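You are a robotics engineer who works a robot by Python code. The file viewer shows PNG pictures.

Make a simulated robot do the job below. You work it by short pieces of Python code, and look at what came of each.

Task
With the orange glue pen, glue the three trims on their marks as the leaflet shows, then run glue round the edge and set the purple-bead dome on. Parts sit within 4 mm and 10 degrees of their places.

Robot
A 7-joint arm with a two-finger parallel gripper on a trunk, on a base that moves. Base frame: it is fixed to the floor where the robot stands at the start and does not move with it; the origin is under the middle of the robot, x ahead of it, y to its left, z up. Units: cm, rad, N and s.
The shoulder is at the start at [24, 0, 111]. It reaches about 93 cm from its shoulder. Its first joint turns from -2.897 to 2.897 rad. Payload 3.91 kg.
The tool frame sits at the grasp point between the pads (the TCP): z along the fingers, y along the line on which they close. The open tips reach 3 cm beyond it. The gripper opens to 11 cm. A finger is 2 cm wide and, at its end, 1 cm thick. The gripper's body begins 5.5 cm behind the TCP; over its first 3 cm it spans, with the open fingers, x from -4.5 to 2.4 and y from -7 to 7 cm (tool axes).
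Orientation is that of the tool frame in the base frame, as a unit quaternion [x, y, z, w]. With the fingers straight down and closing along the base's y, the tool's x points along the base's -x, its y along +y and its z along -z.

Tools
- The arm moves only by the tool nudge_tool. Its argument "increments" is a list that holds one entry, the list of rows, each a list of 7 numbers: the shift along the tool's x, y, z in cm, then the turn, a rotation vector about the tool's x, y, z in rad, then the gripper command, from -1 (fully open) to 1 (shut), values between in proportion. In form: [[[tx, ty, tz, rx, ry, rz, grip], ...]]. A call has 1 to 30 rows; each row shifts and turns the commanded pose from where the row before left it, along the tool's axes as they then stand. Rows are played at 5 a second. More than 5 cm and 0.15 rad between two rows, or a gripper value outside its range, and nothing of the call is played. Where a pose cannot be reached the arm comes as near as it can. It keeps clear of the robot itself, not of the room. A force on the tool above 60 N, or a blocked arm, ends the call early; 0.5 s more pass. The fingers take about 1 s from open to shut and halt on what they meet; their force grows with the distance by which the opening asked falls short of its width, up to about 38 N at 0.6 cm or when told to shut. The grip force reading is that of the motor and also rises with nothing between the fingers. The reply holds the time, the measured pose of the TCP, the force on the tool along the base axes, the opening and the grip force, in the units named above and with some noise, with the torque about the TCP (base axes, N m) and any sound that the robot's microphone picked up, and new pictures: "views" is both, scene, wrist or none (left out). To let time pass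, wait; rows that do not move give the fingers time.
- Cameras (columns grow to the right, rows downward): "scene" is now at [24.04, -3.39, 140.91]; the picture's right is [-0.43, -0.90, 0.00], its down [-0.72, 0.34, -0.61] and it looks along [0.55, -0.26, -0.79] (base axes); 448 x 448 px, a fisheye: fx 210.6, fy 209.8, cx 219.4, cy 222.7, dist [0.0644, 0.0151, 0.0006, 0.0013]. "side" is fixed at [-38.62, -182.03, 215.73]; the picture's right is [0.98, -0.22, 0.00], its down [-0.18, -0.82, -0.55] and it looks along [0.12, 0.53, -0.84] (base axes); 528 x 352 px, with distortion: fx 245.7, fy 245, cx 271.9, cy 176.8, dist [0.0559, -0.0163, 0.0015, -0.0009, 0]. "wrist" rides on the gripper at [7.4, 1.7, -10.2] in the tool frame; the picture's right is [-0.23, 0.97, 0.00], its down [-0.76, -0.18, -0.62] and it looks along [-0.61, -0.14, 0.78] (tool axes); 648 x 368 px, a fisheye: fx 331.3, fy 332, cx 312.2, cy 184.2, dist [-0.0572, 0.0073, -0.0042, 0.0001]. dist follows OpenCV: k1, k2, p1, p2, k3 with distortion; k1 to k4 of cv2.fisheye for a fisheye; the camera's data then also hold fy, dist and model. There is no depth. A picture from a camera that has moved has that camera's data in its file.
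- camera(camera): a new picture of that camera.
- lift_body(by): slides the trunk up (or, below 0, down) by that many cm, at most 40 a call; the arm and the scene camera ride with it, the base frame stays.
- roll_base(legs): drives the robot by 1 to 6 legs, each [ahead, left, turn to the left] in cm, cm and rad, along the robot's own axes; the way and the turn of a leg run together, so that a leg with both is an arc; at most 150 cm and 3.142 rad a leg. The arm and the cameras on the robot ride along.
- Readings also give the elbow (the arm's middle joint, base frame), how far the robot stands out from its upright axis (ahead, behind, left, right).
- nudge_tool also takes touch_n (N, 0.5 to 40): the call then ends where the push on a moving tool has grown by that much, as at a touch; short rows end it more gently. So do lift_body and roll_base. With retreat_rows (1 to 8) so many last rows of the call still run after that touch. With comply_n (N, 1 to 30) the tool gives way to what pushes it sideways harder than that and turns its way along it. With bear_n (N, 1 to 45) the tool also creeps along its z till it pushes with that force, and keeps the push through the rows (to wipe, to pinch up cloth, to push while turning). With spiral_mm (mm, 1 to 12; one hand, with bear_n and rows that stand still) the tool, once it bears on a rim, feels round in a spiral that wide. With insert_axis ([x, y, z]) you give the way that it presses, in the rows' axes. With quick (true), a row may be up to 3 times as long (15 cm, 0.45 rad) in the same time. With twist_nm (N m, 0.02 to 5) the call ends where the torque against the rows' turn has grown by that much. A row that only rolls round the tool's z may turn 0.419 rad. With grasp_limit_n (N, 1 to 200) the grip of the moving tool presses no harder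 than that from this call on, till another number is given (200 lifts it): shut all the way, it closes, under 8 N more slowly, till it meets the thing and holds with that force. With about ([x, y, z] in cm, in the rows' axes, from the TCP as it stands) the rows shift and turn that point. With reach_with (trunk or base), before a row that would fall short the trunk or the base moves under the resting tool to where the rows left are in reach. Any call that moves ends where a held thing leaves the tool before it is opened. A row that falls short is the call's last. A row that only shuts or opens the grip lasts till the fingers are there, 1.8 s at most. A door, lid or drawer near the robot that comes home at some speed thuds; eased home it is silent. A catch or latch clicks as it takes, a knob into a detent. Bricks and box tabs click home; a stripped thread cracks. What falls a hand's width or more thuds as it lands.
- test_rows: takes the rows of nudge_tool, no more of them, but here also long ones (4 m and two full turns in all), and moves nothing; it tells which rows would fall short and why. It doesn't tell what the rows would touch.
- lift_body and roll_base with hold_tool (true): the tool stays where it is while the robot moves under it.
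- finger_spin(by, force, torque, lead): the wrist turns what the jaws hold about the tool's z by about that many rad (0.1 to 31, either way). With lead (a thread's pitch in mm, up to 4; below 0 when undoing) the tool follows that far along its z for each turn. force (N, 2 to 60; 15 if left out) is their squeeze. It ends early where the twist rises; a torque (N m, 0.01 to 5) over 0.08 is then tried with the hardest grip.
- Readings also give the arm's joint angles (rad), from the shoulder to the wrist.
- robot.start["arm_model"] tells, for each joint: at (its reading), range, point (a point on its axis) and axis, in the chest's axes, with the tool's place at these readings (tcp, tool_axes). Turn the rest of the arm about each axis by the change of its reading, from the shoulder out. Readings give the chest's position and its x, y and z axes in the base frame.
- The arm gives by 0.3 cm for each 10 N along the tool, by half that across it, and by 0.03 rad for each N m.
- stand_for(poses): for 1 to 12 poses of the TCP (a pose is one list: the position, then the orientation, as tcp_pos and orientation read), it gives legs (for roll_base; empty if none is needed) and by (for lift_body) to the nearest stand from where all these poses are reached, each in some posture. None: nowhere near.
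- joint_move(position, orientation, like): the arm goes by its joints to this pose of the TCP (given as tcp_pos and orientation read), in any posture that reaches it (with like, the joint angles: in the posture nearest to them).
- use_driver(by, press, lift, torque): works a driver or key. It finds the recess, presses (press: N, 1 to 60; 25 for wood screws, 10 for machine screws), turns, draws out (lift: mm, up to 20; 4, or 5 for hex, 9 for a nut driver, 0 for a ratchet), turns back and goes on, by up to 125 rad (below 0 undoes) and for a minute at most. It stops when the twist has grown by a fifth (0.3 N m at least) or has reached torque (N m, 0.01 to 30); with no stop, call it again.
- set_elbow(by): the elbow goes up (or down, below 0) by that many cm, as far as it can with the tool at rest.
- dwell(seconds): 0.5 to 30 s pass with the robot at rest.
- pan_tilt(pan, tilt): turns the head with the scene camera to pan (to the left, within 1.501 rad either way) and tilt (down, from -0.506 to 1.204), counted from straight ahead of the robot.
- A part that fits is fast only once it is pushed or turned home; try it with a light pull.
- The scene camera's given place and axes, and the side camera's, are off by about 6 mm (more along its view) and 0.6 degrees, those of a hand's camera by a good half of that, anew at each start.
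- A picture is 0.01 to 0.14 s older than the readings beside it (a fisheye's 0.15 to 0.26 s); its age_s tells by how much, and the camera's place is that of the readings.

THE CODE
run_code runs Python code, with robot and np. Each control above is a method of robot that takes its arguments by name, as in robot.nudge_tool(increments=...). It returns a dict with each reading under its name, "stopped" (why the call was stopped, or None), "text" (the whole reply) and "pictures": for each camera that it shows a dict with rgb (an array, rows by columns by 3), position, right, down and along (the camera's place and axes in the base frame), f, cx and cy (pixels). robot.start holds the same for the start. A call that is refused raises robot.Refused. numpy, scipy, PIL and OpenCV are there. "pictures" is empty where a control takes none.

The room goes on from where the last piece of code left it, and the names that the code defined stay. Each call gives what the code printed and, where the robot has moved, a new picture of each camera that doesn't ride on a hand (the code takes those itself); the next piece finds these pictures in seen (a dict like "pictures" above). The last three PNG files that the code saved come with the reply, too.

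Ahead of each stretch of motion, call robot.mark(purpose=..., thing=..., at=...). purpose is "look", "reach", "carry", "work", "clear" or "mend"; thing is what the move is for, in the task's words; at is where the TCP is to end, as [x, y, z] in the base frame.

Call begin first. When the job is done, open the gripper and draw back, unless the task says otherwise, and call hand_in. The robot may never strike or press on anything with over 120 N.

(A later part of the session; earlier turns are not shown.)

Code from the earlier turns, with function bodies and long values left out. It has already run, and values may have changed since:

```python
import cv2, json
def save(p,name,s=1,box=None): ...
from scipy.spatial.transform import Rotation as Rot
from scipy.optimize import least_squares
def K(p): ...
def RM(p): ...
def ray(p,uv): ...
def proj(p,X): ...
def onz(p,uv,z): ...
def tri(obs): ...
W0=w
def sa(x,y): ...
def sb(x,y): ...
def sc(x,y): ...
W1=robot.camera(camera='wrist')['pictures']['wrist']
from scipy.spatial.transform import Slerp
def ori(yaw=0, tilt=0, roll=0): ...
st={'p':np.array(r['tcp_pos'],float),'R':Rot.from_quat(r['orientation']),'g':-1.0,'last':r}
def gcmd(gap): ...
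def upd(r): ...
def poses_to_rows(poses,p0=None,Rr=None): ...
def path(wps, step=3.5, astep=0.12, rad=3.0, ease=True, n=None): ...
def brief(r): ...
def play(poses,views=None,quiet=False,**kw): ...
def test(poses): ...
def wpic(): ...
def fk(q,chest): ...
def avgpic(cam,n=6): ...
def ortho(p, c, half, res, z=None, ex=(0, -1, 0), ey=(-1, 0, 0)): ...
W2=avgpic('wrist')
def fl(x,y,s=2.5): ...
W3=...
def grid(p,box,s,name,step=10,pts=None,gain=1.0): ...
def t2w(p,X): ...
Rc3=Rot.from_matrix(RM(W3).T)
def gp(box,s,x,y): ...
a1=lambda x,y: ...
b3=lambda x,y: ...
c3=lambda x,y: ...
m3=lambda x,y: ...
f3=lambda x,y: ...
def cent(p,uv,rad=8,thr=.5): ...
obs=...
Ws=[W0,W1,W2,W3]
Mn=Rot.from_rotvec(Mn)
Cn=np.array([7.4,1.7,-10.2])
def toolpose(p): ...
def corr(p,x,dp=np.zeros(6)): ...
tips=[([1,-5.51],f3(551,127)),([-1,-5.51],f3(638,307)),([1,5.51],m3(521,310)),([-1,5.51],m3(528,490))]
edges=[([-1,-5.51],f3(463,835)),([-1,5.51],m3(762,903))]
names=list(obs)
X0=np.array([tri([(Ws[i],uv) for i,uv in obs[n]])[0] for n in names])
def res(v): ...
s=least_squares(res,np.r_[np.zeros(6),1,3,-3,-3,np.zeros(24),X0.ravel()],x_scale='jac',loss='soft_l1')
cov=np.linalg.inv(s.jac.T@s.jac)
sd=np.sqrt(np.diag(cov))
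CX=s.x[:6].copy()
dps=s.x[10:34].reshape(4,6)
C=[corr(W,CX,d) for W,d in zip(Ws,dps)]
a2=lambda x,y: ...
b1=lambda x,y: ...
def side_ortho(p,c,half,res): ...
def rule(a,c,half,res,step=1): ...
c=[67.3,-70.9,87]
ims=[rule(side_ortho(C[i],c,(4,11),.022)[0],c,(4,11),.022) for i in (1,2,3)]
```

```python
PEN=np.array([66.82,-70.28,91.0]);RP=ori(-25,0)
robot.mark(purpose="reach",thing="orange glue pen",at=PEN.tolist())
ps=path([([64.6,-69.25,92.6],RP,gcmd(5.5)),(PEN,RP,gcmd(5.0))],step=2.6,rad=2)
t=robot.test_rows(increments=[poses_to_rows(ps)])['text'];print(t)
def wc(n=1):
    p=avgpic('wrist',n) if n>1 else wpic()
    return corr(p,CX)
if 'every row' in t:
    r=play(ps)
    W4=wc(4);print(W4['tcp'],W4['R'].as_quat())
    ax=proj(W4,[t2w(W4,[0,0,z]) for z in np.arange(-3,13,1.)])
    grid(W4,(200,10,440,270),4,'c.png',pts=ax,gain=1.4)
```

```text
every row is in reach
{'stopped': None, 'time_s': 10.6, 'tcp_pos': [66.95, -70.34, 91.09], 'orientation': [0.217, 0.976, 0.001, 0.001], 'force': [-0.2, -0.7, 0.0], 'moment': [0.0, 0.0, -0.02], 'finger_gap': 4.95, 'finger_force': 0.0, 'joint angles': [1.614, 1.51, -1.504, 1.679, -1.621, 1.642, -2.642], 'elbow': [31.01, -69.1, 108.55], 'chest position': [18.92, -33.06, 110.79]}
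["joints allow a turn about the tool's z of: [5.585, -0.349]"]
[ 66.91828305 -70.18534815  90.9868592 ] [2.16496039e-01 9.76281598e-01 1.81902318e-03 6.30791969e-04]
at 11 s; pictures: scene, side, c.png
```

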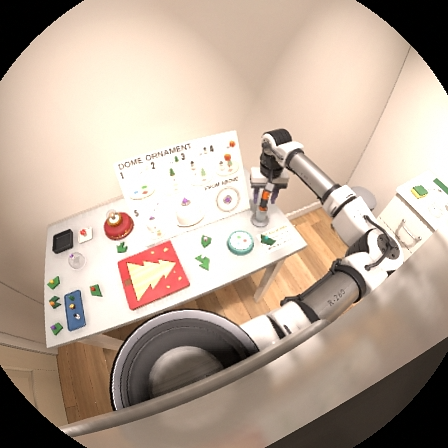

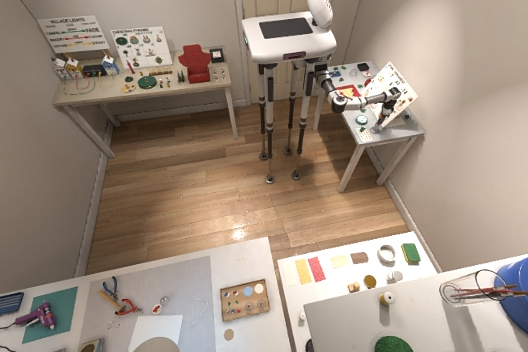

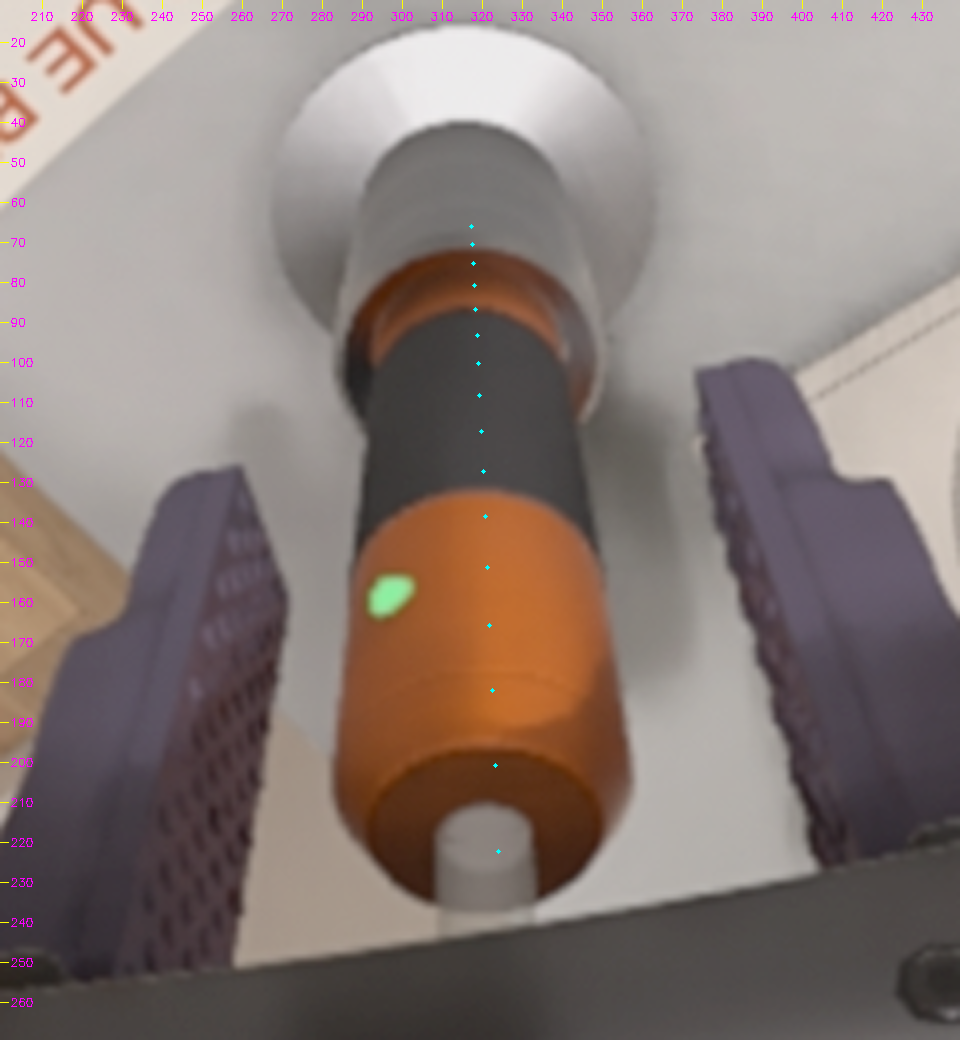

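```python
r=play([(st['p'],st['R'],1.0)],grasp_limit_n=30)
W5=wc(3);print(W5['tcp'],W5['R'].as_quat())
PG=(st['p']+W5['tcp']+W4['tcp'])/3; RG=W5['R']
if 2.0<r['finger_gap']<2.7:
    GREEN=np.array([62.31,-58.61,80.1])
    robot.mark(purpose="carry",thing="orange glue pen",at=[62.3,-58.6,95])
    p=st['p']
    ps=path([(p+[0,0,9.5],RP,None),([62.31,-58.61,99.5],RP,None),([62.31,-58.61,95],RP,None)],step=2.8,rad=1.8)
    r=play(ps)
    W6=wc(4);print(W6['tcp'],W6['R'].as_quat())
    ax=proj(W6,[t2w(W6,[0,0,z]) for z in np.arange(-3,14,1.)]+[GREEN])
    grid(W6,(230,0,410,150),7,'c.png',pts=ax,gain=1.0)
    S6=avgpic('scene');grid(S6,(210,170,300,270),10,'b.png')
```

```text
{'stopped': None, 'time_s': 12.0, 'tcp_pos': [66.96, -70.37, 91.09], 'orientation': [0.217, 0.976, 0.0, 0.001], 'force': [-0.1, -0.5, -0.1], 'moment': [0.01, -0.02, 0.01], 'finger_gap': 2.31, 'finger_force': 28.5, 'joint angles': [1.614, 1.511, -1.504, 1.677, -1.621, 1.641, -2.642], 'elbow': [31.16, -68.97, 109.09], 'chest position': [18.92, -33.06, 110.79]}
['mean force: [-0.15, -0.06, -0.05]', "joints allow a turn about the tool's z of: [5.585, -0.349]"]
[ 66.93570609 -70.21277569  90.98871928] [2.16576178e-01 9.76264390e-01 1.49154690e-03 6.12442699e-04]
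{'stopped': None, 'time_s': 14.8, 'tcp_pos': [62.02, -58.59, 94.91], 'orientation': [0.217, 0.976, 0.002, -0.003], 'force': [0.6, 0.4, -0.7], 'moment': [0.01, 0.02, -0.01], 'finger_gap': 2.31, 'finger_force': 28.8, 'joint angles': [1.702, 1.6, -1.47, 2.087, -1.489, 1.646, -2.313], 'elbow': [27.57, -69.14, 112.4], 'chest position': [18.87, -32.92, 111.11]}
["joints allow a turn about the tool's z of: [5.236, -0.698]"]
[ 62.00502947 -58.49600285  95.04956417] [ 0.21746936  0.97605854  0.00252176 -0.00323162]
at 15 s; pictures: scene, side, c.png, b.png
```

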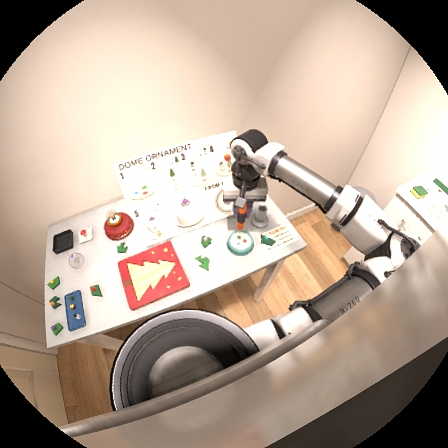

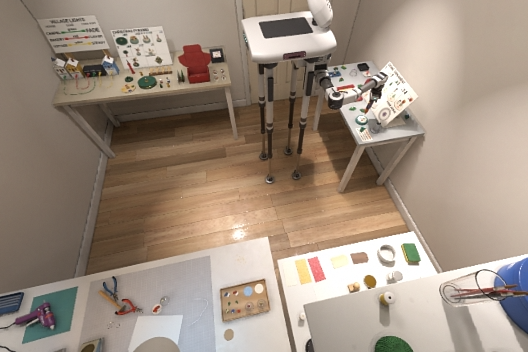

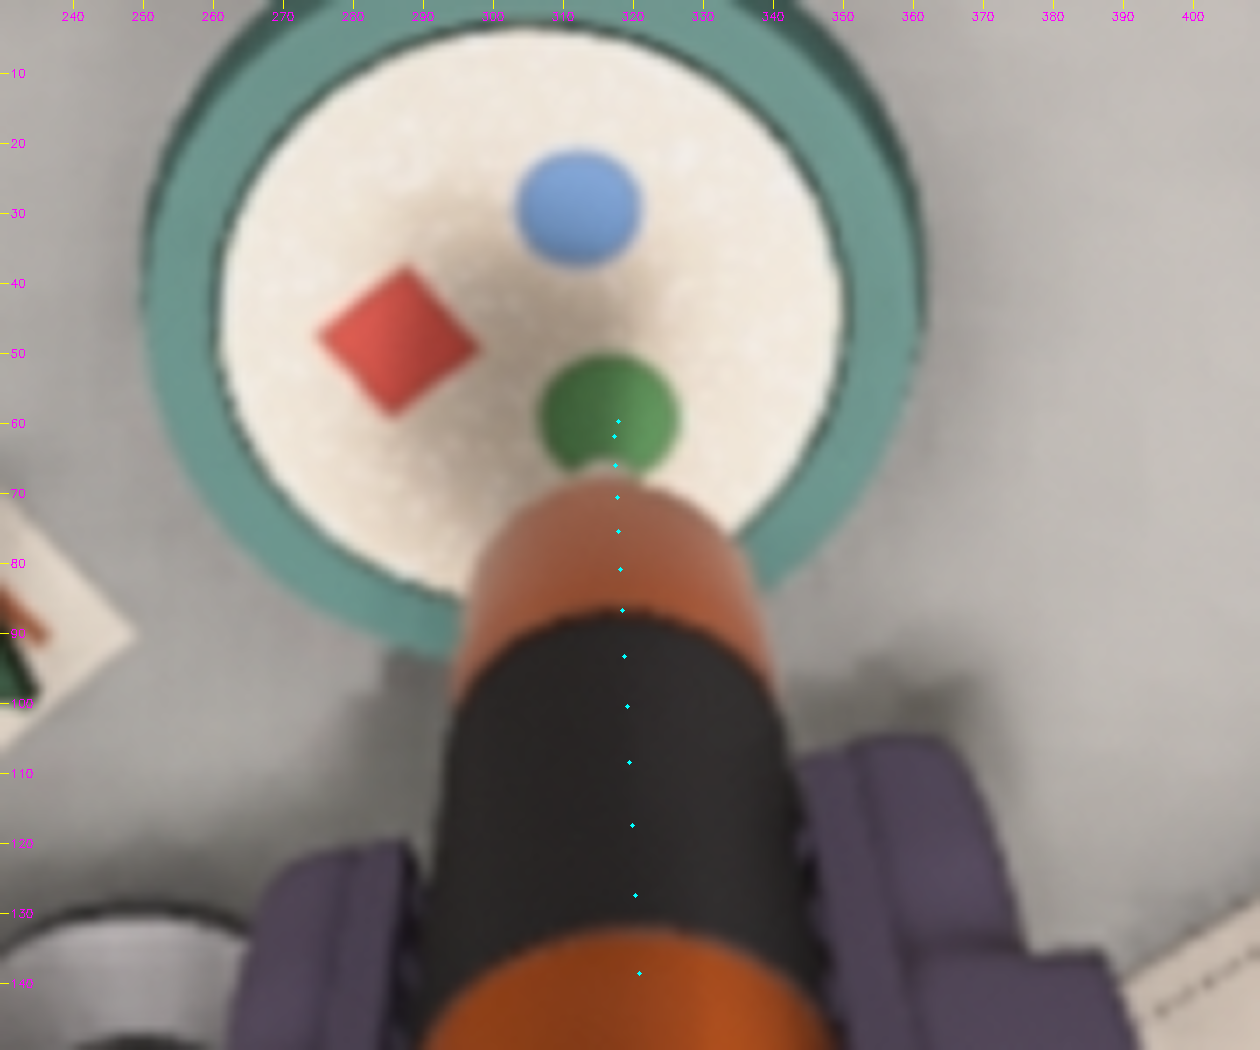

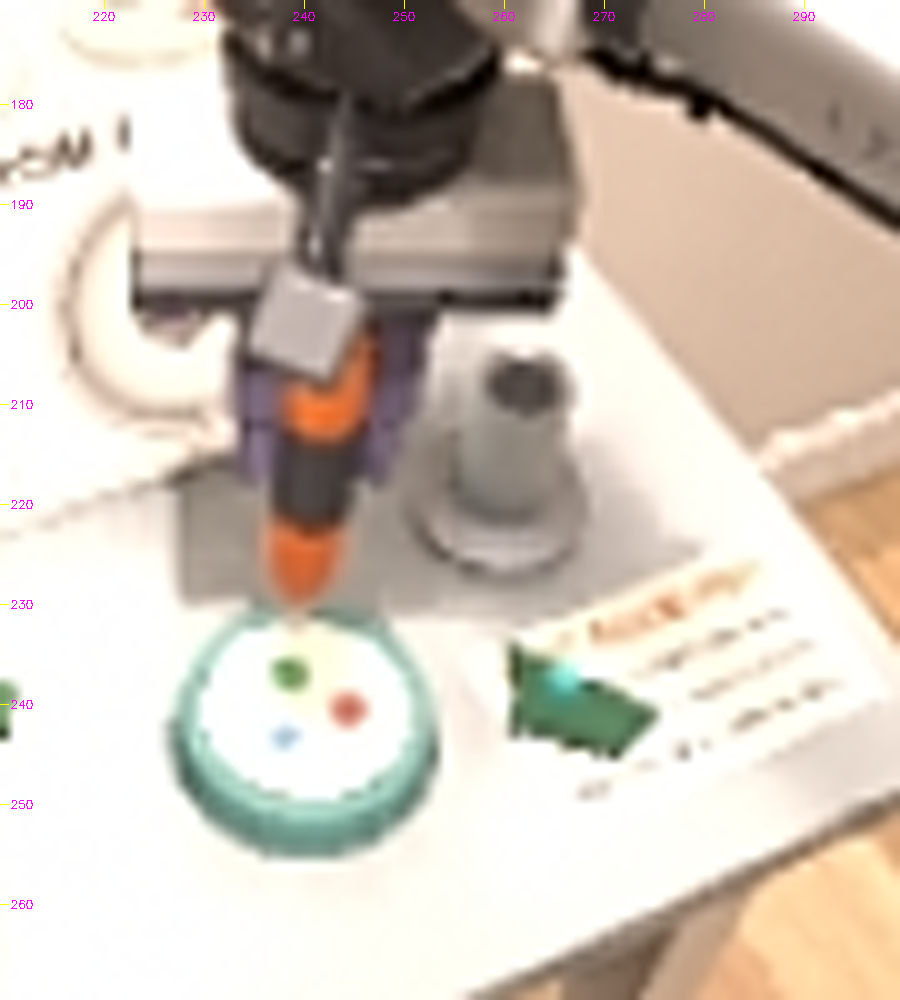

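```python
def mark_px(p,col,near,rad=22):
    u,v=int(near[0]),int(near[1]);x0,y0=max(u-rad,0),max(v-rad,0)
    a=p['rgb'][y0:v+rad,x0:u+rad].astype(float);s_=a.sum(2)+1
    R_,G_,B_=a[...,0]/s_,a[...,1]/s_,a[...,2]/s_
    f={'green':G_-(R_+B_)/2,'blue':B_-R_,'red':R_-(G_+B_)/2}[col]
    return f,(x0,y0)
def contour_fit(p,col,near,z,rad=16):
    from skimage import measure
try:
    import skimage;print('skimage')
except Exception as e: print(e)
def mark_xy(p,col,c,half=1.3,res=.01,thr=None):
    o=ortho(p,c,half,res).astype(float);s_=o.sum(2)+1
    R_,G_,B_=o[...,0]/s_,o[...,1]/s_,o[...,2]/s_
    f={'green':G_-R_,'blue':B_-R_,'red':R_-G_}[col];n=f.shape[0]//2
    inn=np.median(f[n-25:n+25,n-25:n+25]);out=np.median(np.r_[f[0],f[-1],f[:,0],f[:,-1]])
    m=(f>(inn+out)/2).astype(np.uint8)
    k,l=cv2.connectedComponents(m);m=(l==l[n,n]).astype(np.uint8)
    Y,X=np.nonzero(m);rect=cv2.minAreaRect(np.c_[X,Y].astype(np.float32))
    return np.array([c[0]-(Y.mean()*res-half),c[1]-(X.mean()*res-half),c[2]]),np.sqrt(m.sum())*res,rect[2]
M0={'green':[62.31,-58.61,80.1],'blue':[60.14,-57.33,80.1],'red':[60.12,-59.86,80.1]}
for k in M0:
    for W in (C[1],C[3],W6):
        a=mark_xy(W,k,M0[k]);print(k,a[0].round(2),round(a[1],2),round(a[2],1))
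g6=lambda x,y:gp((230,0),7,x,y); g4=lambda x,y:gp((200,10),4,x,y)
obs['green'].append((4,g6(609,418)));obs['blue'].append((4,g6(578,209)));obs['red'].append((4,g6(399,341)));obs['c3'].append((4,g6(137,634)))
Ws=[W0,W1,W2,W3,{**W6,**{k:v for k,v in wpic().items()}}]
tips2=[([1,-2.475],g4(241,466)),([-1,-2.475],g4(289,603)),([1,2.475],g4(695,371))]
pen_c=[(g6(613,700),7),(g6(619,850),3)]
names=list(obs);X0=np.array([tri([(Ws[i],uv) for i,uv in obs[n]])[0] for n in names])
def res(v):
    x=v[:6];hw,tz=v[6:8];ez=v[8:12];dps=v[12:42].reshape(5,6);X=v[42:].reshape(-1,3)
    C=[corr(W,x,d) for W,d in zip(Ws,dps)];o=[]
    for n,Xi in zip(names,X):
        for i,uv in obs[n]: o+=list((proj(C[i],Xi)-uv)/(0.3 if n in('green','blue','red') or n[0]=='s' else .7))
    for (a,y),uv in tips+tips2: o+=list((proj(C[3],t2w(C[3],[a*hw,y,tz]))-uv)/.8)
    for ((a,y),uv),z in zip(edges,ez): o+=list((proj(C[3],t2w(C[3],[a*hw,y,z]))-uv)/.8)
    for (uv,_),z in zip(pen_c,ez[2:]): o+=list((proj(C[3],t2w(C[3],[0,0,z]))-uv)/.6)
    o+=list(x[:3]/.35)+list(x[3:]/.006)+[(hw-1)/.1,(tz-3)/.2]
    o+=list((dps/[.1,.1,.1,.0015,.0015,.0015]).ravel())
    return np.array(o)
s=least_squares(res,np.r_[CX,1,3,-3,-3,7,3,np.zeros(30),X0.ravel()],x_scale='jac',loss='soft_l1')
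cov=np.linalg.inv(s.jac.T@s.jac);sd=np.sqrt(np.diag(cov))
print(s.x[:10].round(4),sd[:10].round(4),s.cost);print(s.x[12:42].reshape(5,6).round(3))
for n,X,e in zip(names,s.x[42:].reshape(-1,3),sd[42:].reshape(-1,3)): print(n,X.round(2),e.round(2))
```

```text
No module named 'skimage'
green [ 62.32 -58.69  80.1 ] 1.01 90.0
green [ 62.36 -58.59  80.1 ] 1.3 8.1
green [ 62.18 -58.63  80.1 ] 1.24 41.2
blue [ 60.14 -57.4   80.1 ] 0.99 90.0
blue [ 60.19 -57.3   80.1 ] 1.15 11.3
blue [ 60.06 -57.38  80.1 ] 1.16 45.0
red [ 60.12 -59.92  80.1 ] 1.01 90.0
red [ 60.15 -59.84  80.1 ] 1.27 1.3
red [ 60.04 -59.9   80.1 ] 1.25 0.6
[-2.3250e-01 -3.6300e-01  1.2620e-01 -1.7000e-03 -2.2000e-03  5.2000e-03
  9.3630e-01  2.7083e+00 -2.7598e+00 -2.8757e+00] [0.057  0.0422 0.2437 0.0026 0.0048 0.002  0.0179 0.2485 0.2469 0.247 ] 23.829643491803864
[[ 0.029 -0.011  0.032 -0.    -0.     0.   ]
 [-0.077  0.041 -0.059 -0.     0.001  0.   ]
 [-0.053 -0.027 -0.154  0.     0.    -0.   ]
 [ 0.04  -0.044  0.208  0.    -0.001 -0.   ]
 [ 0.048  0.043  0.014  0.    -0.     0.   ]]
green [ 62.32 -58.59  79.93] [0.12 0.09 0.32]
blue [ 60.15 -57.3   79.95] [0.12 0.08 0.31]
red [ 60.13 -59.83  79.89] [0.12 0.09 0.31]
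c1 [ 53.21 -65.28  77.79] [0.14 0.11 0.38]
c2 [ 61.2  -79.08  77.75] [0.27 0.36 0.61]
c3 [ 61.23 -65.3   78.  ] [0.15 0.11 0.36]
tc [ 49.49 -80.4   77.82] [0.15 0.36 0.55]
s1 [ 56.77 -35.02  79.53] [0.12 0.1  0.28]
s2 [ 55.59 -30.75  79.57] [0.12 0.1  0.28]
s3 [ 68.58 -34.06  79.53] [0.13 0.11 0.3 ]
s4 [ 69.47 -29.64  79.53] [0.14 0.11 0.3 ]
s5 [ 59.53 -34.16  79.55] [0.13 0.1  0.29]
s6 [ 65.86 -35.56  79.53] [0.14 0.11 0.29]
purple [55.76  9.57 80.36] [0.2  0.14 0.36]
yellow [72.42  9.39 80.24] [0.27 0.15 0.38]
orange [64.2   9.56 80.23] [0.23 0.14 0.37]
lbead5 [ 78.17 -33.44  86.54] [0.18 0.13 0.33]
larrow5 [ 76.18 -33.32  83.11] [0.17 0.13 0.33]
lBR [ 73.29 -69.78  78.01] [0.35 0.17 0.5 ]
at 15 s; pictures: none, as the robot has not moved
```

```python
CX=s.x[:6].copy();TZ=s.x[7];dps=s.x[12:42].reshape(5,6)
C=[corr(W,CX,d) for W,d in zip(Ws,dps)]
ims=[]
for c in ([64.1,1.9,79.5],[60.7,1.9,79.5],[57.2,.5,79.5]):
    ims.append(np.vstack([rule(side_ortho(C[i],c,(2.5,3.3),.0135)[0],c,(2.5,3.3),.0135) for i in (0,1)]))
save(np.hstack(ims),'a.png')
# test route with long rows
route=[([62.3,-58.6,92.2],RP,1),([62.3,-58.6,99.5],RP,1),([66.9,-70.3,99.5],RP,1),([66.9,-70.3,91],RP,1),([63,-68,92],RP,1),([63,-33,89],ori(-12),1),([64.1,1.9,87],ori(0),1),([64.1,1.9,81.2],ori(0),1),([64.1,1.9,87],ori(0),1),([63,-33,88],ori(-12),1),([62.3,-58.6,87],RP,1),([62.3,-58.6,82.6],RP,1)]
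test(route)
```

```text
every row is in reach
at 15 s; pictures: scene, side, a.png
```

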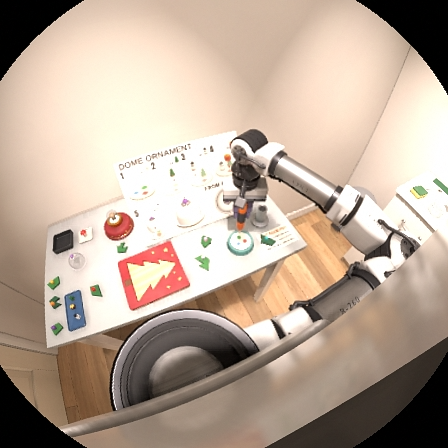

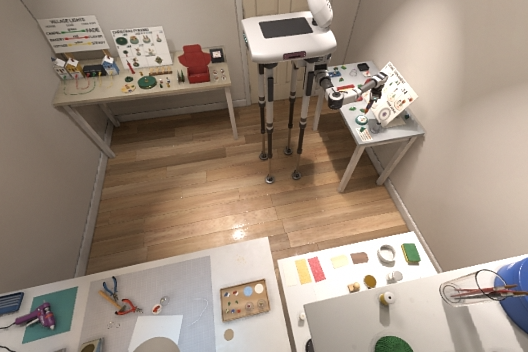

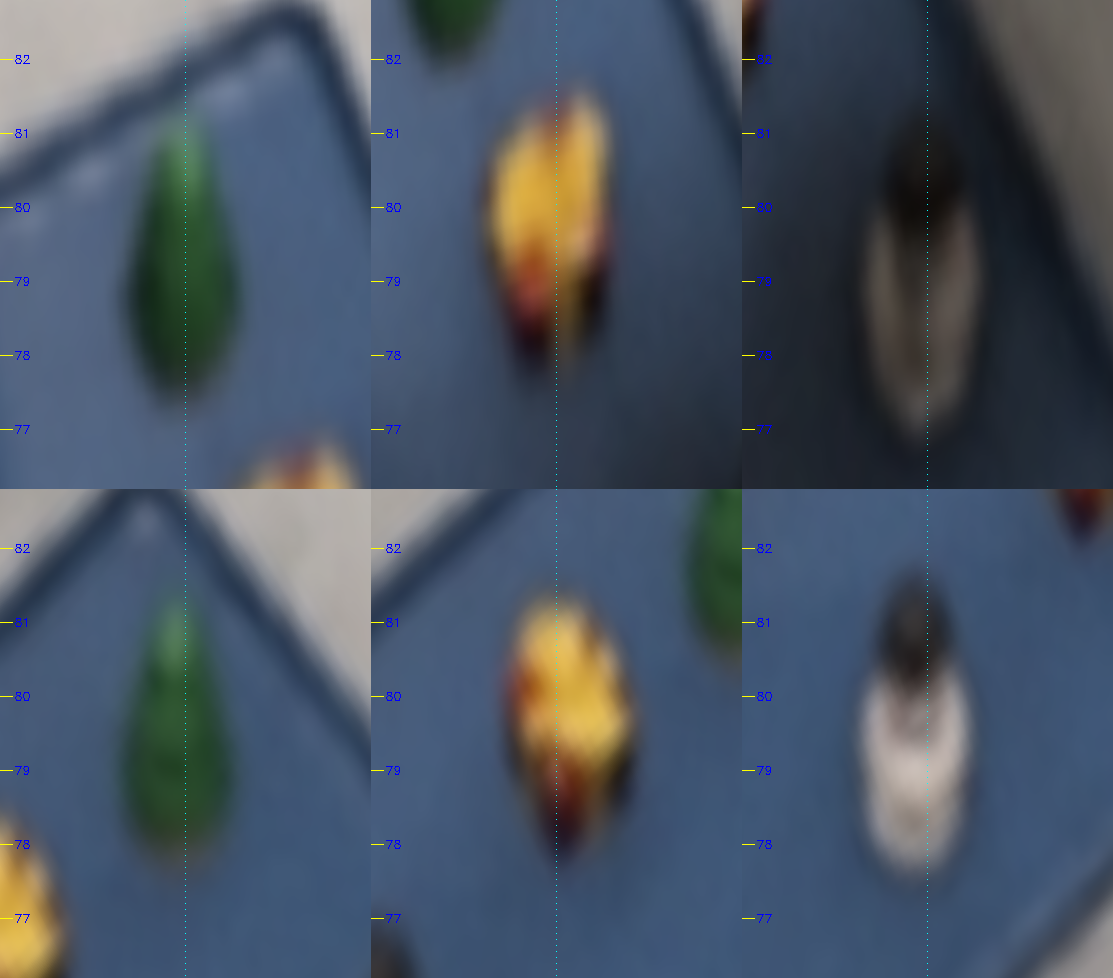

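```python
import time
def line(pts,R=None,g=None):
    return [(np.array(p,float),st['R'] if R is None else R,st['g'] if g is None else g) for p in pts]
def descend(dxy,steps,R=None):
    p=st['p'].copy();out=[];n=min(3,len(steps));R0_=st['R']
    for i,d in enumerate(steps):
        f=min(1,(i+1)/n)
        out.append((p+np.array([dxy[0]*f,dxy[1]*f,-sum(steps[:i+1])]),R0_ if R is None else Slerp([0,1],Rot.concatenate([R0_,R]))([f])[0],st['g']))
    return out
W6=wc(3)
g=mark_xy(W6,'green',[62.25,-58.6,79.95])[0];tip=t2w(W6,[0.03,-0.06,12.2]);print(g,tip)
robot.mark(purpose="work",thing="glue dot on the green mark",at=[62.3,-58.6,92.2])
r=play(descend((g-tip)[:2],[.5,.5,.5,.35,.2]+[.12]*16),touch_n=2.5,views='wrist')
T0=r['time_s'];Wd=corr(r['pictures']['wrist'],CX);ZC=st['p'][2]
if r['stopped']:
    F=r['force'][2];d=max(0,(5-F)/33);p=st['p']
    r=play(line([p-[0,0,d],p-[0,0,d],p-[0,0,d],p+[0,0,.8],p+[0,0,2.6],p+[0,0,3.6]]))
    Wl=wc()
    save(np.hstack([grid(Wd,(260,10,370,120),6,None),grid(Wl,(260,0,370,110),6,None)]),'a.png')
```

```text
[ 62.22538232 -58.59681386  79.95      ] [ 61.88881241 -58.46038615  82.84998528]
{'stopped': "stopped in row 18: the force on the tool changed by as much as was asked; the commanded pose now lies on the row's line, as far along as the tool got", 'time_s': 18.9, 'tcp_pos': [62.67, -58.7, 91.43], 'orientation': [0.217, 0.976, 0.002, -0.002], 'force': [0.3, 0.0, -0.6], 'moment': [-0.01, -0.05, 0.02], 'finger_gap': 2.31, 'finger_force': 28.0, 'joint angles': [1.691, 1.562, -1.541, 2.08, -1.557, 1.604, -2.314], 'elbow': [27.95, -69.03, 110.9], 'chest position': [18.87, -32.92, 111.1]}
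["joints allow a turn about the tool's z of: [5.236, -0.698]", "stopped in row 18: the force on the tool changed by as much as was asked; the commanded pose now lies on the row's line, as far along as the tool got"]
{'stopped': None, 'time_s': 20.6, 'tcp_pos': [62.51, -58.68, 95.05], 'orientation': [0.217, 0.976, 0.002, -0.002], 'force': [1.1, -0.7, -1.6], 'moment': [0.01, -0.02, 0.0], 'finger_gap': 2.31, 'finger_force': 28.7, 'joint angles': [1.691, 1.607, -1.47, 2.075, -1.484, 1.644, -2.314], 'elbow': [28.18, -69.24, 112.58], 'chest position': [18.87, -32.92, 111.1]}
["joints allow a turn about the tool's z of: [5.236, -0.698]"]
at 21 s; pictures: scene, side, a.png
```

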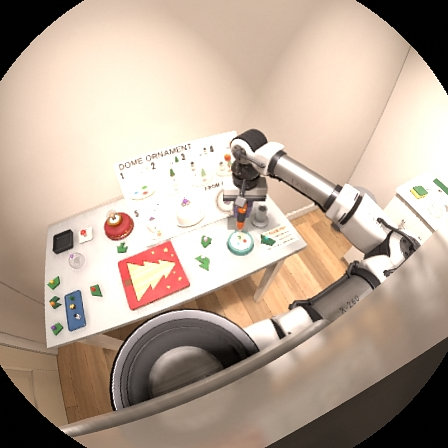

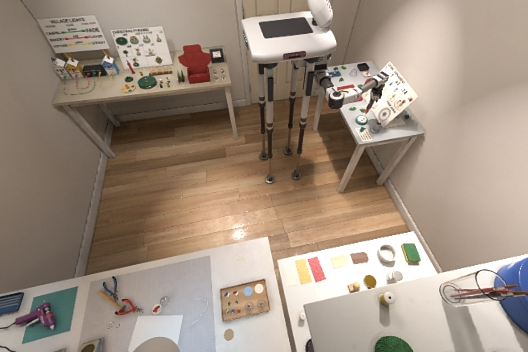

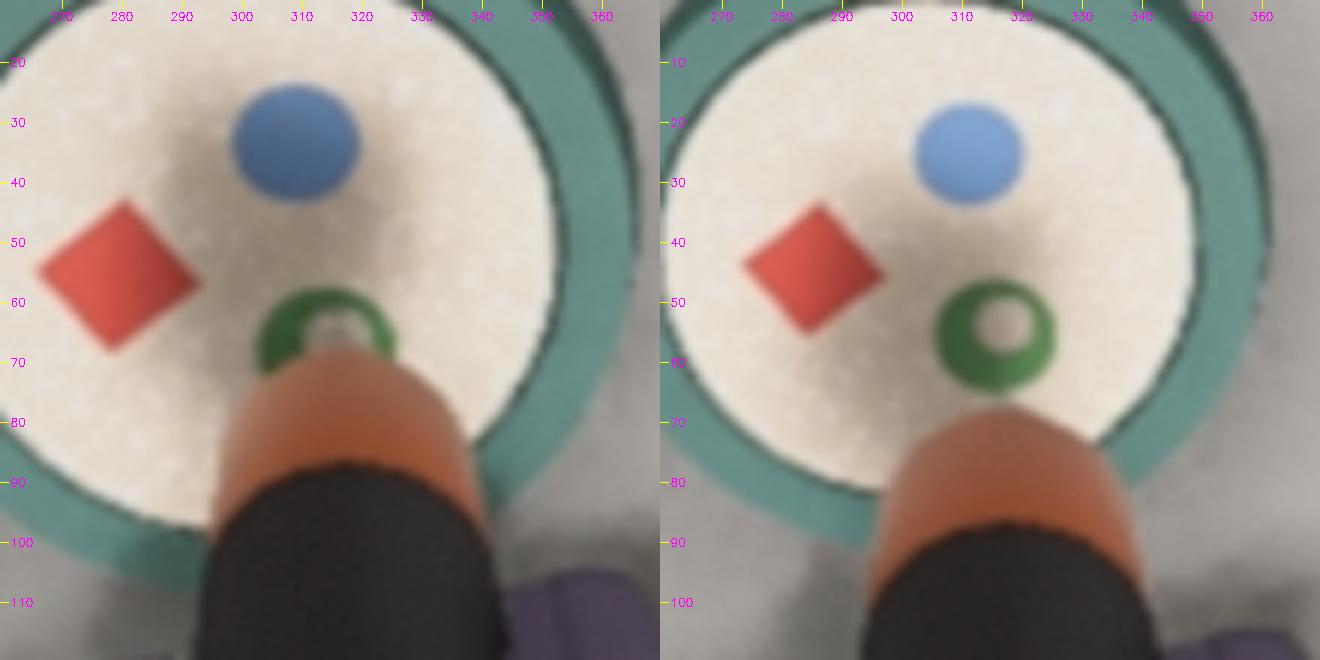

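```python
def glide(wps,vmax=4.8,acc=1.6,dec=1.3,rad=2.0,amax=0.14,v0=None):
    ps=[st['p']];Rs=[st['R']];gs=[st['g']];rads=[0]
    for w in wps:
        p,R,g=w[:3];ps.append(np.array(p,float));Rs.append(Rs[-1] if R is None else R);gs.append(gs[-1] if g is None else g);rads.append(w[3] if len(w)>3 else rad)
    ps=np.array(ps);L=np.maximum(np.linalg.norm(np.diff(ps,axis=0),axis=1),1e-4);s_=np.r_[0,np.cumsum(L)];sl=Slerp(s_,Rot.concatenate(Rs))
    lin=lambda u:np.array([np.interp(u,s_,ps[:,k]) for k in range(3)])
    def pos(u):
        for i in range(1,len(ps)-1):
            a=min(rads[i],L[i-1]*(.5 if i>1 else .8));b=min(rads[i],L[i]*(.5 if i<len(ps)-2 else .8))
            if s_[i]-a<u<s_[i]+b:
                t=(u-(s_[i]-a))/(a+b);return (1-t)**2*lin(s_[i]-a)+2*t*(1-t)*ps[i]+t*t*lin(s_[i]+b)
        return lin(u)
    for N in range(1,31):
        k=np.arange(N);v=np.minimum(np.minimum(vmax,acc*(k+1)),dec*(N-k-.5))
        if v.sum()>=s_[-1]:
            us=np.minimum(np.cumsum(v)/v.sum()*s_[-1],s_[-1]);RR=sl(np.r_[0,us])
            if max((RR[i].inv()*RR[i+1]).magnitude() for i in range(N))<=amax: break
    return [(pos(u),sl([u])[0],float(np.interp(u,s_,gs))) for u in us]
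PS=np.array([66.94,-70.35,91.15])
def pen_back(views=None):
    robot.mark(purpose="carry",thing="orange glue pen",at=PS.tolist())
    p=st['p']
    ps=glide([([p[0],p[1],98.3],RP,None,2.0),([PS[0],PS[1],98.3],RP,None,1.5),(PS,RP,None)],vmax=3.6,acc=1.8,dec=1.2)
    ps.append((PS,RP,gcmd(4.2)));print(len(ps))
    return play(ps)
BACK=PS+np.array([-.906,.423,0])*4.6+[0,0,.8]
r=pen_back()
Wq=wc()
if not r['stopped'] and r['finger_gap']>3.2:
    TREE=np.array([64.15,1.97,78.5])
    robot.mark(purpose="reach",thing="tree trim",at=[64.15,1.97,81.4])
    ps=glide([(BACK,RP,None,2.0),([62.8,-33,90],ori(-12),gcmd(3.0),15),([64.15,1.97,87.3],ori(0),None,3),([64.15,1.97,84.5],ori(0),None)],vmax=6.8,acc=1.7,dec=1.7)
    print(len(ps));r=play(ps,quick=True)
    W7=wc(3);print(W7['tcp'],W7['R'].as_quat())
    ax=proj(W7,[t2w(W7,[0,0,z]) for z in np.arange(0,8,1.)]+[TREE])
    grid(W7,(230,0,410,170),6,'c.png',pts=ax,gain=1.3)
    grid(Wq,(200,10,440,270),3,'b.png')
```

```text
10
{'stopped': None, 'time_s': 23.0, 'tcp_pos': [67.04, -70.46, 91.2], 'orientation': [0.218, 0.976, -0.003, 0.0], 'force': [0.5, -0.2, -1.0], 'moment': [-0.04, -0.05, -0.02], 'finger_gap': 4.21, 'finger_force': 0.1, 'joint angles': [1.613, 1.566, -1.548, 1.676, -1.58, 1.593, -2.641], 'elbow': [30.87, -69.14, 110.93], 'chest position': [18.87, -32.92, 111.11]}
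["joints allow a turn about the tool's z of: [5.585, -0.349]"]
15
{'stopped': None, 'time_s': 26.4, 'tcp_pos': [63.87, 2.25, 84.62], 'orientation': [0.001, 1.0, 0.002, 0.001], 'force': [-0.4, -0.3, -0.2], 'moment': [-0.03, 0.03, 0.0], 'finger_gap': 3.03, 'finger_force': 0.0, 'joint angles': [0.126, 1.475, -1.642, 1.815, -1.684, 1.522, -1.445], 'elbow': [64.75, -33.7, 107.51], 'chest position': [18.86, -32.9, 110.95]}
["joints allow a turn about the tool's z of: [4.538, -1.571]"]
[63.81737455  2.31921958 84.8788917 ] [5.71235653e-04 9.99997002e-01 2.33702785e-03 4.55579602e-04]
at 26 s; pictures: scene, side, c.png, b.png
```

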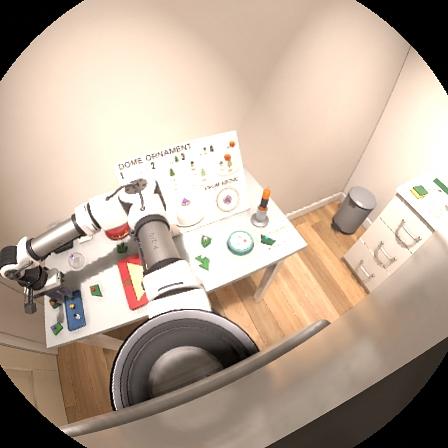

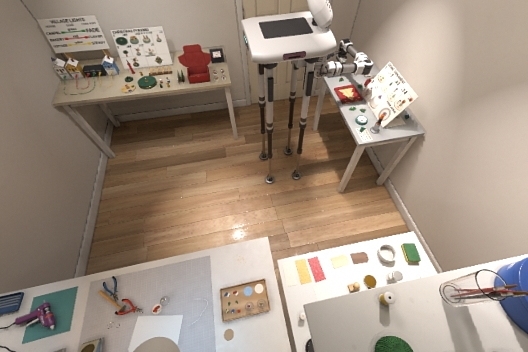

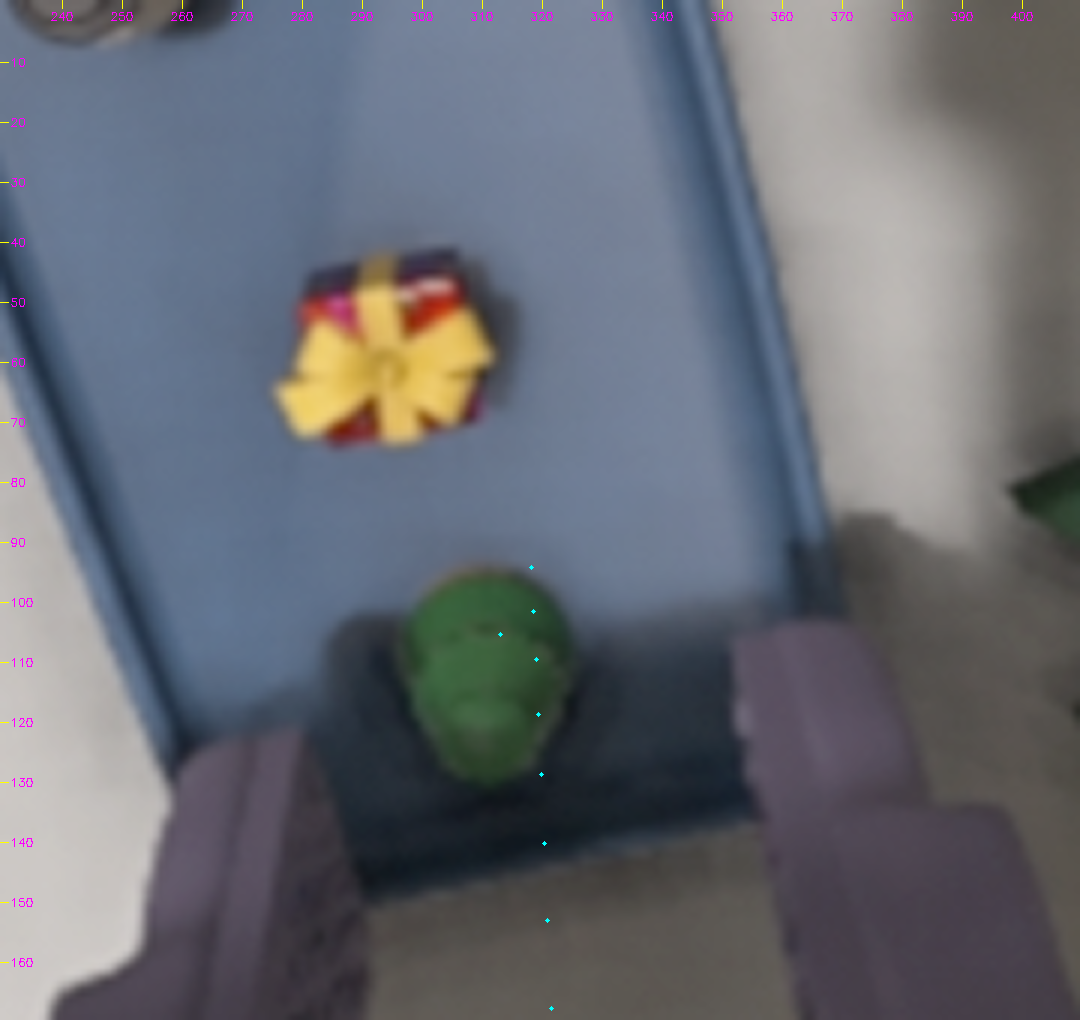

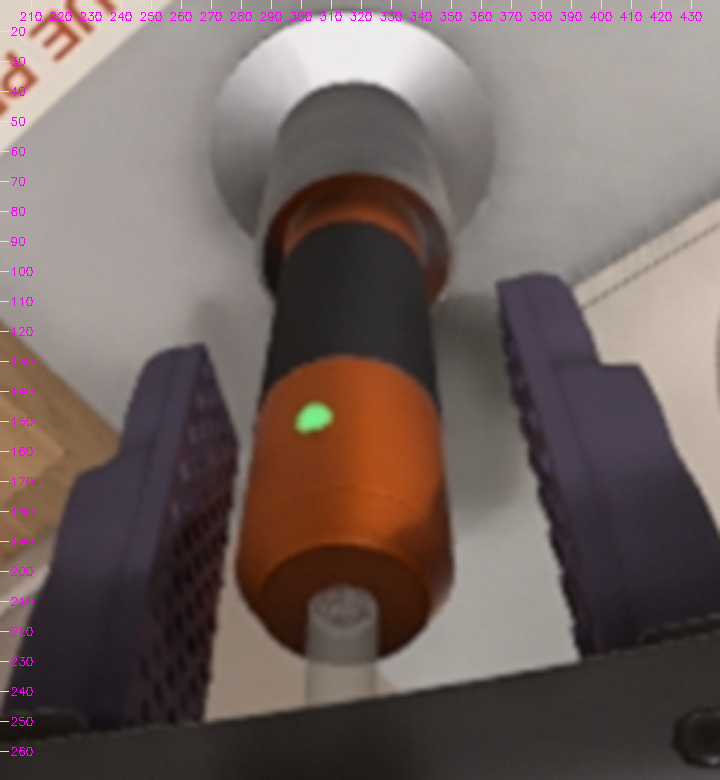

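```python
def so_pt(p,c,half,res,x,y):
    ex=side_ortho(p,c,(.1,.1),.1)[1];return proj(p,np.array(c)+ex*(x*res-half[0])+np.array([0,0,-1])*(y*res-half[1]))
g7=lambda x,y:gp((230,0),6,x,y)
c=[64.1,1.9,79.5];h=(2.5,3.3)
print('tree wide',tri([(C[0],so_pt(C[0],c,h,.0135,182,290)),(C[1],so_pt(C[1],c,h,.0135,177,785-489)),(W7,g7(487,652))]))
print('tree apex',tri([(C[0],so_pt(C[0],c,h,.0135,184,135)),(C[1],so_pt(C[1],c,h,.0135,176,605-489)),(W7,g7(487,745))]))
c=[60.7,1.9,79.5]
print('gift knot',tri([(C[0],so_pt(C[0],c,h,.0135,550-371,185)),(C[1],so_pt(C[1],c,h,.0135,568-371,675-489)),(W7,g7(387,370))]))
for z in (78.2,78.5,78.8): print(z,onz(W7,g7(487,648),z).round(2),onz(W7,[g7(310,272),g7(458,250)],z).round(2).tolist())
save(np.hstack([ortho(p,[62.5,1.8,78.4],(4.5,6),.02) for p in (C[0],C[1],W7)]),'a.png')
```

```text
tree wide (array([64.05,  1.91, 78.93]), [[-0.4, -0.2], [0.1, 0.6], [0.7, -1.1]])
tree apex (array([63.92,  1.95, 81.23]), [[-0.3, -0.0], [-0.1, -0.6], [1.2, 1.7]])
gift knot (array([60.91,  1.88, 80.11]), [[-0.1, 0.4], [-0.2, 0.0], [0.9, -1.3]])
78.2 [64.4   1.79 78.2 ] [[60.46, 1.19, 78.2], [60.59, 2.46, 78.2]]
78.5 [64.26  1.82 78.5 ] [[60.39, 1.23, 78.5], [60.51, 2.48, 78.5]]
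78.8 [64.12  1.85 78.8 ] [[60.32, 1.27, 78.8], [60.44, 2.5, 78.8]]
at 26 s; pictures: a.png
```

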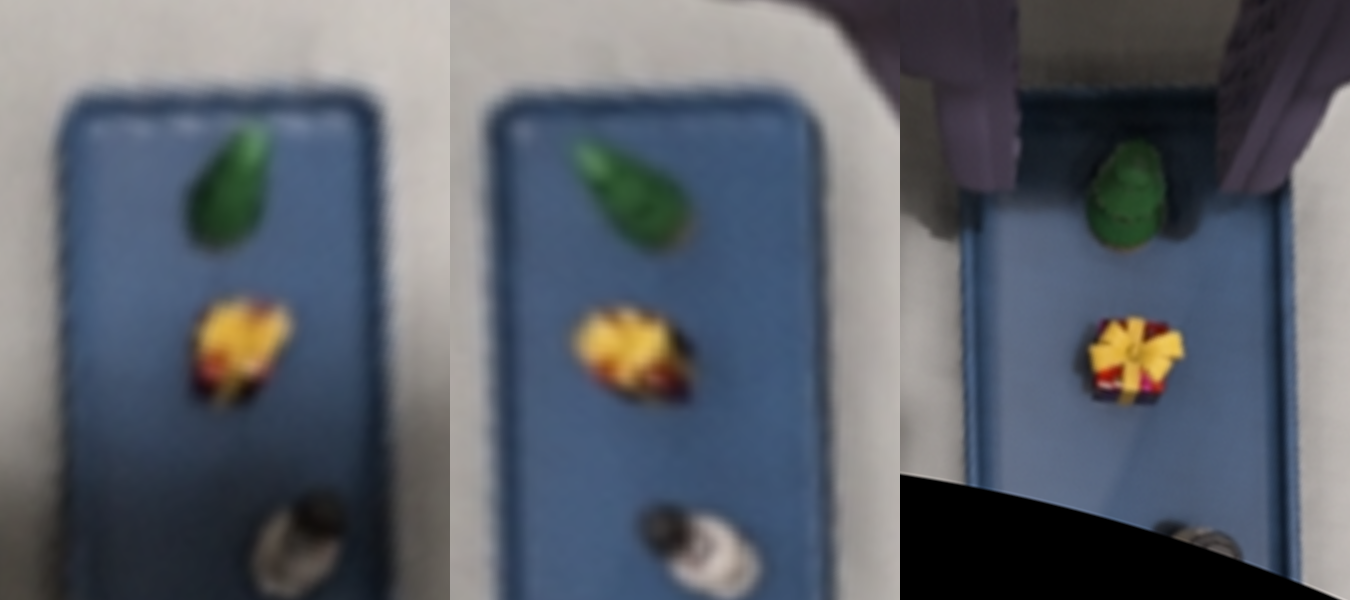

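```python
def sync(W): st['p']=W['tcp'].copy();st['R']=W['R']
sync(W7)
G=np.array([64.1,1.87,78.65+TZ])
r=play(glide([([64.1,1.87,83.3],ori(0),None,.5),(G,ori(0),None)],vmax=1.3,acc=1.0,dec=.6))
W8=wc(2);print(W8['tcp'])
ax=proj(W8,[t2w(W8,[0,0,z]) for z in (0,1,2,TZ)]+[[64.1,1.87,78.9]])
grid(W8,(250,60,390,200),7,'c.png',pts=ax,gain=1.6)
```

```text
{'stopped': None, 'time_s': 27.9, 'tcp_pos': [64.3, 1.73, 81.35], 'orientation': [-0.004, 1.0, 0.0, -0.002], 'force': [-0.4, -0.3, 4.2], 'moment': [0.06, 0.0, 0.04], 'finger_gap': 3.02, 'finger_force': 0.1, 'joint angles': [0.134, 1.438, -1.696, 1.798, -1.728, 1.48, -1.47], 'elbow': [64.95, -34.45, 105.76], 'chest position': [18.83, -32.91, 110.96]}
["joints allow a turn about the tool's z of: [4.712, -1.396]"]
[64.06416938  1.9274411  81.44476576]
at 28 s; pictures: scene, side, c.png
```

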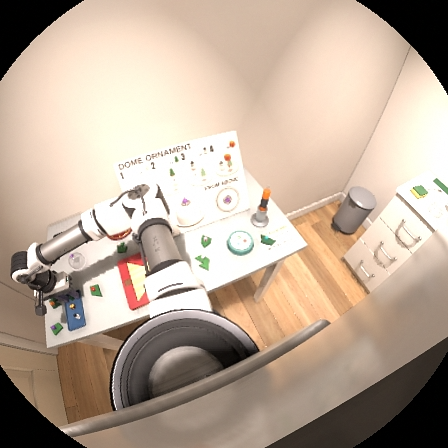

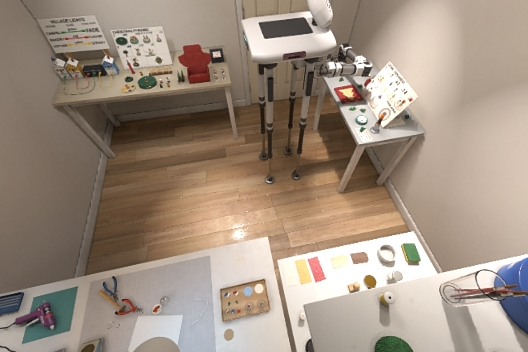

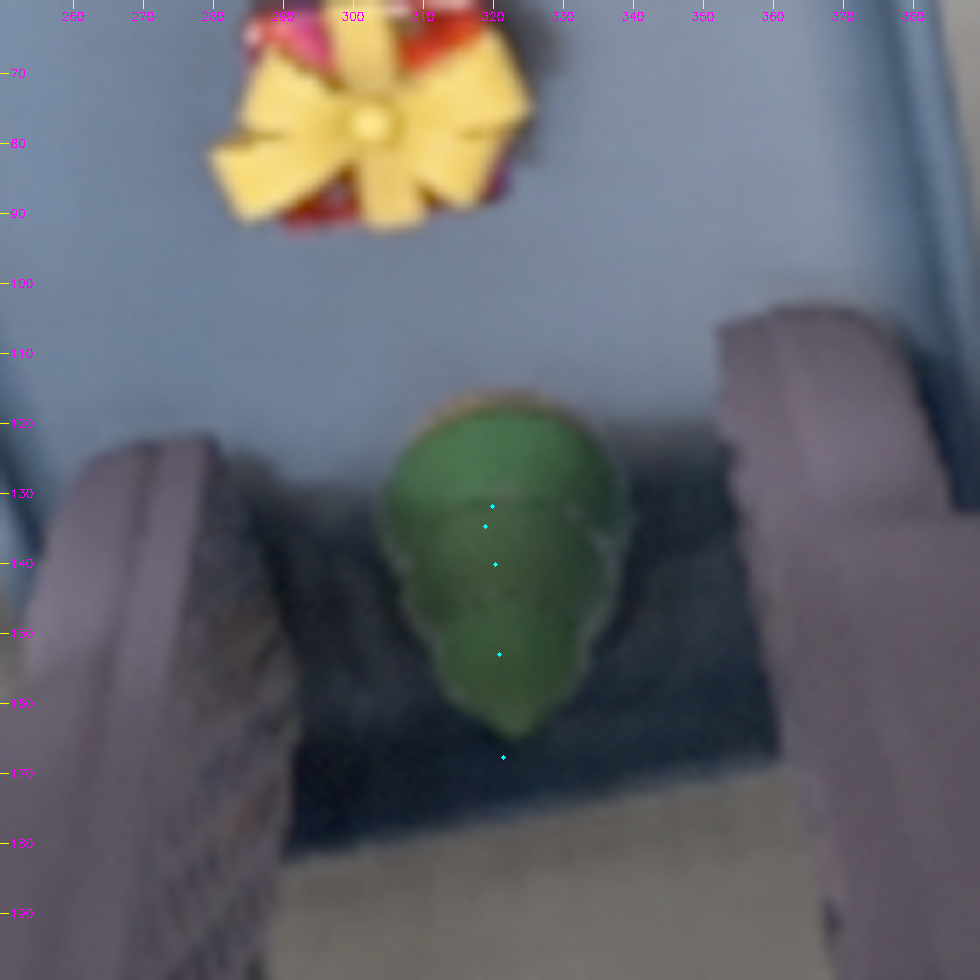

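```python
p=st['p']+[0,0,.22]
r=play([(p,st['R'],st['g']),(p,st['R'],1.0)],grasp_limit_n=9)
W9=wc(2);ZG=(W9['tcp'][2]+st['p'][2])/2;print(W9['tcp'])
if 1.0<r['finger_gap']<1.9:
    robot.mark(purpose="carry",thing="tree trim",at=[62.25,-58.6,83.0])
    p=st['p']
    ps=glide([([p[0],p[1],87.5],None,None,2.5),([63,-30,88.5],ori(-12),None,15),([62.25,-58.6,87.8],RP,None,3),([62.25,-58.6,84.7],RP,None)],vmax=6.5,acc=1.7,dec=1.7)
    print(len(ps));r=play(ps,quick=True)
    W10=wc(3);print(W10['tcp'],W10['R'].as_quat())
    ax=proj(W10,[t2w(W10,[0,0,z]) for z in (0,1,2,TZ,3,4,5)])
    grid(W10,(240,40,400,190),7,'c.png',pts=ax,gain=1.2)
grid(W9,(250,60,390,200),6,'b.png',gain=1.6)
```

```text
{'stopped': None, 'time_s': 29.6, 'tcp_pos': [64.31, 1.73, 81.36], 'orientation': [-0.004, 1.0, 0.0, -0.001], 'force': [0.2, 0.3, -0.5], 'moment': [-0.01, -0.01, 0.02], 'finger_gap': 1.46, 'finger_force': 7.9, 'joint angles': [0.134, 1.438, -1.696, 1.799, -1.728, 1.48, -1.468], 'elbow': [64.61, -34.39, 105.68], 'chest position': [18.85, -32.9, 110.95]}
["joints allow a turn about the tool's z of: [4.712, -1.396]"]
[64.07336898  1.93041543 81.46095588]
15
{'stopped': None, 'time_s': 33.0, 'tcp_pos': [61.83, -58.7, 85.01], 'orientation': [0.219, 0.976, -0.001, 0.001], 'force': [-0.9, 0.0, -0.9], 'moment': [0.01, 0.02, 0.03], 'finger_gap': 1.46, 'finger_force': 8.0, 'joint angles': [1.712, 1.515, -1.698, 2.091, -1.684, 1.489, -2.314], 'elbow': [27.41, -68.83, 108.85], 'chest position': [18.91, -32.94, 111.15]}
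["joints allow a turn about the tool's z of: [5.411, -0.698]"]
[ 61.82804128 -58.68207746  85.08377762] [ 2.17649261e-01  9.76026506e-01 -1.00817028e-03 -2.07010701e-04]
at 33 s; pictures: scene, side, c.png, b.png
```

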